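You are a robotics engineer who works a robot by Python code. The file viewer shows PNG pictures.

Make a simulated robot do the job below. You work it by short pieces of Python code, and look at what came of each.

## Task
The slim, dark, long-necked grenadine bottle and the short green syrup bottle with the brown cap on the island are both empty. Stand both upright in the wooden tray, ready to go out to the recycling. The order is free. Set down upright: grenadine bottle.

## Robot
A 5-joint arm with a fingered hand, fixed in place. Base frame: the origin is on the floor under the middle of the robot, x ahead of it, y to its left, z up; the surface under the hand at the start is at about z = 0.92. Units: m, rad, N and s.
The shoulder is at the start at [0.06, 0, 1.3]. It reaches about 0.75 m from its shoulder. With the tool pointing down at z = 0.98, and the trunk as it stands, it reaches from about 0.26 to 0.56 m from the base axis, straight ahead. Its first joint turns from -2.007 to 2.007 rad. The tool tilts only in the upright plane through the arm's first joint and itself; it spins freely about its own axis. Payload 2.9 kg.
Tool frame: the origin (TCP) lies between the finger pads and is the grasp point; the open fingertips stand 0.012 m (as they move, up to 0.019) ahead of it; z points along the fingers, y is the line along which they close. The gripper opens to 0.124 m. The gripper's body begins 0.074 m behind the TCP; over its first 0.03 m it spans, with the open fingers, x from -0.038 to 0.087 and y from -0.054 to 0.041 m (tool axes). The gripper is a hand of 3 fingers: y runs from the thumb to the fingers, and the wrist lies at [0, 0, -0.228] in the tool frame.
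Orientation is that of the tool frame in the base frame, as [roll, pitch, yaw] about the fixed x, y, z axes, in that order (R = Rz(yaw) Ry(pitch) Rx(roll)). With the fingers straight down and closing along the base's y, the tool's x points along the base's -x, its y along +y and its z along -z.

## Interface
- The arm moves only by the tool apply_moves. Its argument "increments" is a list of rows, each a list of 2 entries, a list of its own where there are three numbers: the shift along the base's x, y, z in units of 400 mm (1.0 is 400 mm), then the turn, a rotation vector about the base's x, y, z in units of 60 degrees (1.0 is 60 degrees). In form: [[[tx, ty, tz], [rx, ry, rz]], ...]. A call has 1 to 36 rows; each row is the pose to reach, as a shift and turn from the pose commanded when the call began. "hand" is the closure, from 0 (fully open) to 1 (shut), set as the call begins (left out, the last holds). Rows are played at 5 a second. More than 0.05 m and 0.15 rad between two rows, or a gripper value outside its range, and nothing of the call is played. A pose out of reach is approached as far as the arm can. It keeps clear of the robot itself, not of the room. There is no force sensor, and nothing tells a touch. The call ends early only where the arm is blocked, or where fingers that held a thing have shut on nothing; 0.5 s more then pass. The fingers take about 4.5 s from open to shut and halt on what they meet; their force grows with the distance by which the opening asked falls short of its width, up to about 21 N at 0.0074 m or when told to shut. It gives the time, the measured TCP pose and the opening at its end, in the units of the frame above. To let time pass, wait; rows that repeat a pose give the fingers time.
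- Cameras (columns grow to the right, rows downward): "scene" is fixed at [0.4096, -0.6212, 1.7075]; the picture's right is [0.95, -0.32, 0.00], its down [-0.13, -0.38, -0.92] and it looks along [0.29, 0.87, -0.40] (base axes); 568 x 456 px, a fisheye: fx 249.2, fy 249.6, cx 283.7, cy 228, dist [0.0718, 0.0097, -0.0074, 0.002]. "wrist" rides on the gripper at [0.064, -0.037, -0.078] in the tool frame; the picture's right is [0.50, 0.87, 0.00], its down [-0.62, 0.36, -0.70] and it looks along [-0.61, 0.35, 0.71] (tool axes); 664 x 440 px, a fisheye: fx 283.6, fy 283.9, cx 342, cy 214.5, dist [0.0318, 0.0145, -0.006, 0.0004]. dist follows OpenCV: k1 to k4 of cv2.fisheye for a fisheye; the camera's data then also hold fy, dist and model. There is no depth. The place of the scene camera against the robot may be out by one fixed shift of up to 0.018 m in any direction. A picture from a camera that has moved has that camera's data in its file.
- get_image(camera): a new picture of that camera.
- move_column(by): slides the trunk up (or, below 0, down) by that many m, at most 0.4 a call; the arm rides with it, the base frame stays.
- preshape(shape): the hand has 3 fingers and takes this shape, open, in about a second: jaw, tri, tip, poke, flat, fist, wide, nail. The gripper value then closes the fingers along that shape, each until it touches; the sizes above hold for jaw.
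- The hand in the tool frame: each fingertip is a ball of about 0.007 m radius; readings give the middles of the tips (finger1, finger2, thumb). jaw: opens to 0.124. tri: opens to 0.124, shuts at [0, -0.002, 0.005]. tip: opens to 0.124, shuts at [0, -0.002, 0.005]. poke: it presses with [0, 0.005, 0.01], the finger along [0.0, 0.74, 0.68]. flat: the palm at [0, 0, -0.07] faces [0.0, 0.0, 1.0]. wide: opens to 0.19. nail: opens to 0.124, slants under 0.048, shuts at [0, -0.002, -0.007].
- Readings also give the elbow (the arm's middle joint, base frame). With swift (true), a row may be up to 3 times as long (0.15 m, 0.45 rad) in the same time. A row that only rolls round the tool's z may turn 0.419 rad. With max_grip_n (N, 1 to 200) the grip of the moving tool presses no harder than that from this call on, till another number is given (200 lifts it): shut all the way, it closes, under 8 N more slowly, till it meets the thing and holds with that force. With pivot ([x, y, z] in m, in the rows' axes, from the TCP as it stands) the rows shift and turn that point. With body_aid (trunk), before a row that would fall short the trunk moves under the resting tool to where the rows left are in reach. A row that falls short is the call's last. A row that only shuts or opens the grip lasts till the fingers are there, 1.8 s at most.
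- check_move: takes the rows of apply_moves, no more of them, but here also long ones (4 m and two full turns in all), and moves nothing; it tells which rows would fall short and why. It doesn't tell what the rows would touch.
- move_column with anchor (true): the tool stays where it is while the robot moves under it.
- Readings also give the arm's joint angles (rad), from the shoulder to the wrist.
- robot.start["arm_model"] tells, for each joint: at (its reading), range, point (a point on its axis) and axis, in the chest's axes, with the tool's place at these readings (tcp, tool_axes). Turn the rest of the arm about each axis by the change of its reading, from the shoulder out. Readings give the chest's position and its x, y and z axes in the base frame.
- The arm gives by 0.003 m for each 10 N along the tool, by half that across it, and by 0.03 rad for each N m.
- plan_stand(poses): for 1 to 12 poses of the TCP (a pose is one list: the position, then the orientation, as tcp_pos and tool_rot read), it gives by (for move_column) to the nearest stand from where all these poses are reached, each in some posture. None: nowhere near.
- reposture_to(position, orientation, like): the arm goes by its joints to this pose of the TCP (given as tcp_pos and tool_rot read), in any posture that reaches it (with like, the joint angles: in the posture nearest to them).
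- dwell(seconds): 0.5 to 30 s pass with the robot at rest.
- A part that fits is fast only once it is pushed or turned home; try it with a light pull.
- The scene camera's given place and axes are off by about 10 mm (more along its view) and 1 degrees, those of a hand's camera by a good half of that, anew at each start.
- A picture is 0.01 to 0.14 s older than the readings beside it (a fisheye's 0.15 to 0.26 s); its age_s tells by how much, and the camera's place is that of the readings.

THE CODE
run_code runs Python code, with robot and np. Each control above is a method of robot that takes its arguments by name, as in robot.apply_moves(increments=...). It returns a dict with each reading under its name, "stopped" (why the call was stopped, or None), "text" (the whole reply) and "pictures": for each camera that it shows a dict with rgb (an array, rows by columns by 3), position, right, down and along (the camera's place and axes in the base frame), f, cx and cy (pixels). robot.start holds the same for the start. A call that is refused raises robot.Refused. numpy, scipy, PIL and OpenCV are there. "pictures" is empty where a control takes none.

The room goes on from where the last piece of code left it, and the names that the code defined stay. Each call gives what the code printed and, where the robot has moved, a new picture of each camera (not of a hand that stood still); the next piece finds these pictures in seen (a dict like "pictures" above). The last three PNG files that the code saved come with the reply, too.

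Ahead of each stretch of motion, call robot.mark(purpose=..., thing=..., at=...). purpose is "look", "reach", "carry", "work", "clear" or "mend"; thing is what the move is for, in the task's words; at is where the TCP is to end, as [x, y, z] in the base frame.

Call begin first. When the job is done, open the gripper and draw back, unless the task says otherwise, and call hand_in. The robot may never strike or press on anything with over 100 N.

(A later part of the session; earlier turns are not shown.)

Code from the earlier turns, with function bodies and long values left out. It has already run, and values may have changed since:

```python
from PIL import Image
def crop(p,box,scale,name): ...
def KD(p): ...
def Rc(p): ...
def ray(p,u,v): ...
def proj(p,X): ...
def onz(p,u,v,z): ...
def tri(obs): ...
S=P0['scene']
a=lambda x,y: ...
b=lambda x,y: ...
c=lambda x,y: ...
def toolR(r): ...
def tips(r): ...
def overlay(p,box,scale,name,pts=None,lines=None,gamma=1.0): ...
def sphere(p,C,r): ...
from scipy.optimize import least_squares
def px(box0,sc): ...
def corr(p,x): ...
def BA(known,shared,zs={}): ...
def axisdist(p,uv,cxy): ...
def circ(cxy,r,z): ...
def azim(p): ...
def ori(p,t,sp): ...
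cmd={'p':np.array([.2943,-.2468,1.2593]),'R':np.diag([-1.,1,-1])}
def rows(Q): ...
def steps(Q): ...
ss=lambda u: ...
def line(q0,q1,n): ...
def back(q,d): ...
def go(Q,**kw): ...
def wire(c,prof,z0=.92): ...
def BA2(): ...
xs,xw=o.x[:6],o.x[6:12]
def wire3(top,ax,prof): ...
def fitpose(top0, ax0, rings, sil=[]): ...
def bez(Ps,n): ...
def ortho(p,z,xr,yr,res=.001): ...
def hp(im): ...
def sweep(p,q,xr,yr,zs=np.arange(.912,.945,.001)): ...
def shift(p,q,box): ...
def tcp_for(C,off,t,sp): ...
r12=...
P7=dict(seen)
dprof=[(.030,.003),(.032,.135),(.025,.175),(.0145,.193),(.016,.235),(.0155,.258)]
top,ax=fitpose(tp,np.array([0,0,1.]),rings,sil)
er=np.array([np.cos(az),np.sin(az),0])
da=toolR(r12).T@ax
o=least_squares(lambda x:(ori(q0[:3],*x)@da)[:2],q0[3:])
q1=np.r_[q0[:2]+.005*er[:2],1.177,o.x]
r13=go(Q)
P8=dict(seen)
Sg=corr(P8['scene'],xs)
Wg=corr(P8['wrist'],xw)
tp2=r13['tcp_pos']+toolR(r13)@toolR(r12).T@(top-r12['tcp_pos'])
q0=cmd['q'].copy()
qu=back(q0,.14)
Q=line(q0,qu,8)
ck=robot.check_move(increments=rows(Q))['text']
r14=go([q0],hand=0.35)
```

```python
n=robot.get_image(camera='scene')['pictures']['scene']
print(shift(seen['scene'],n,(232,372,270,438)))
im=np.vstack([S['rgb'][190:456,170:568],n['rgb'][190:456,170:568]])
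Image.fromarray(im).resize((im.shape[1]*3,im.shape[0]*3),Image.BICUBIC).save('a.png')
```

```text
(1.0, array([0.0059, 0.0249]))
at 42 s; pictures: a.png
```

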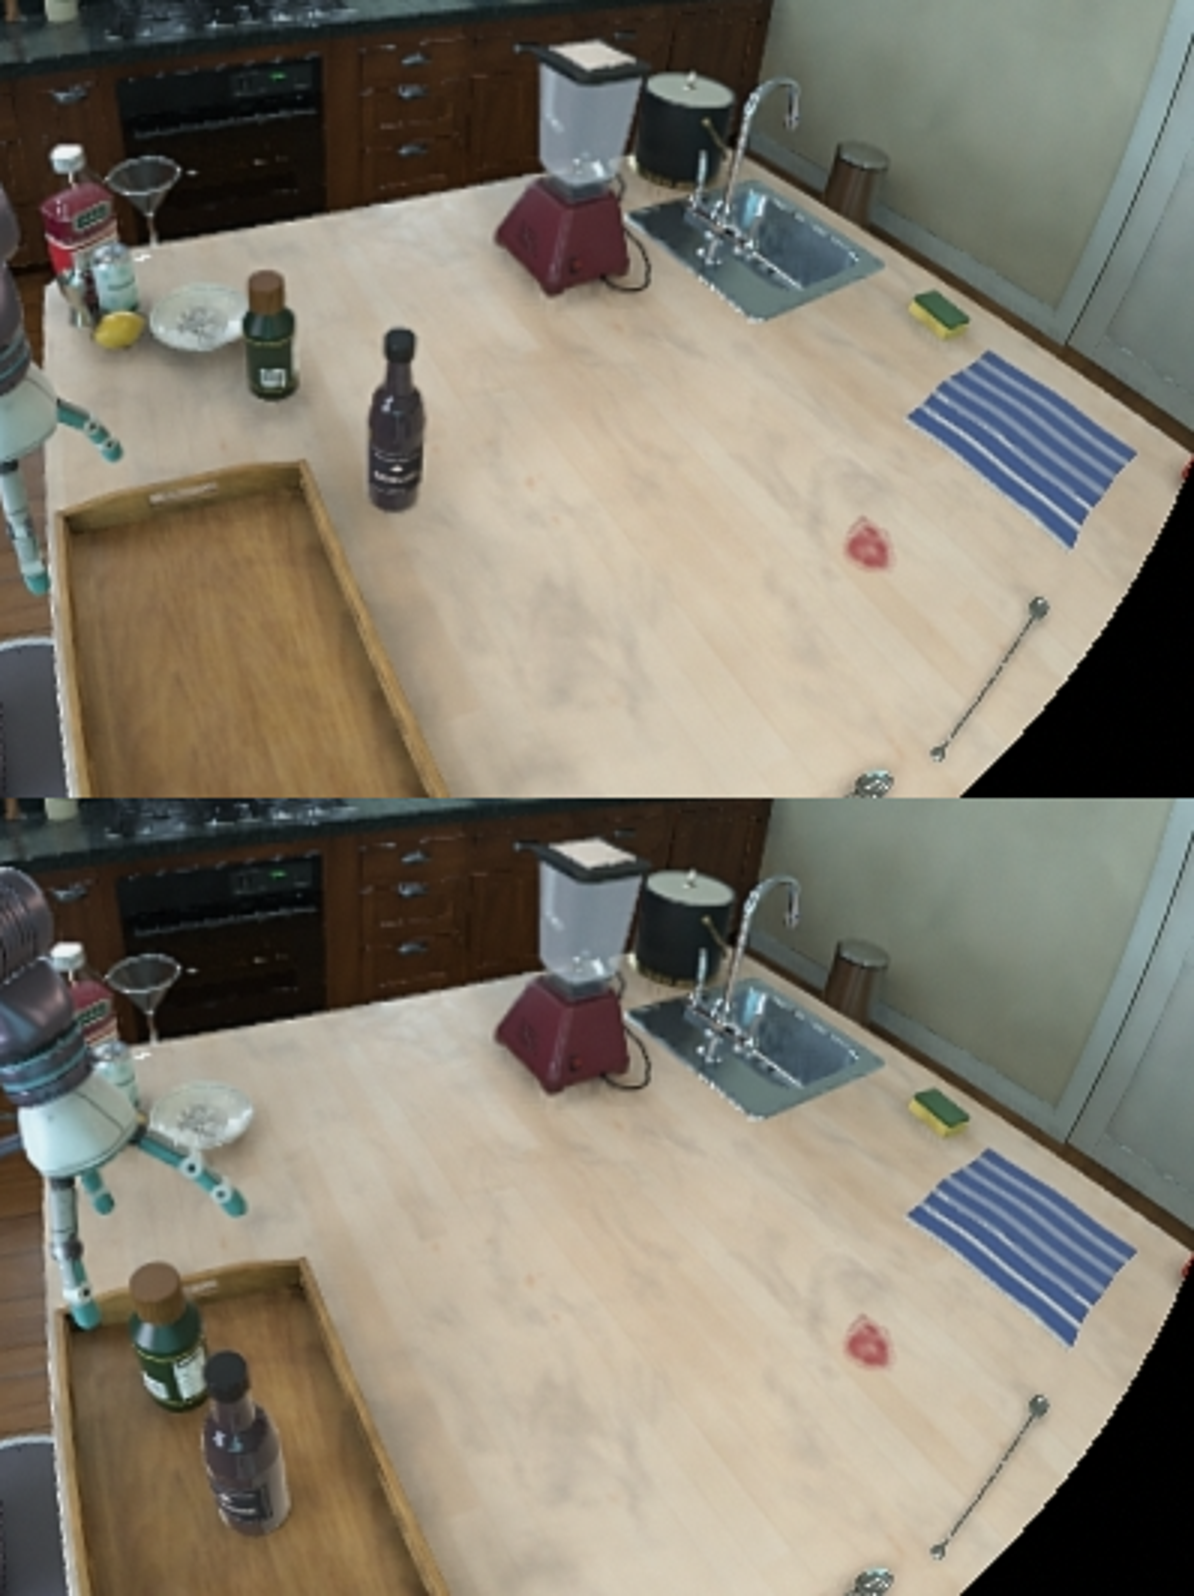

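Request:
hand_in()

```text
Handed in.
```

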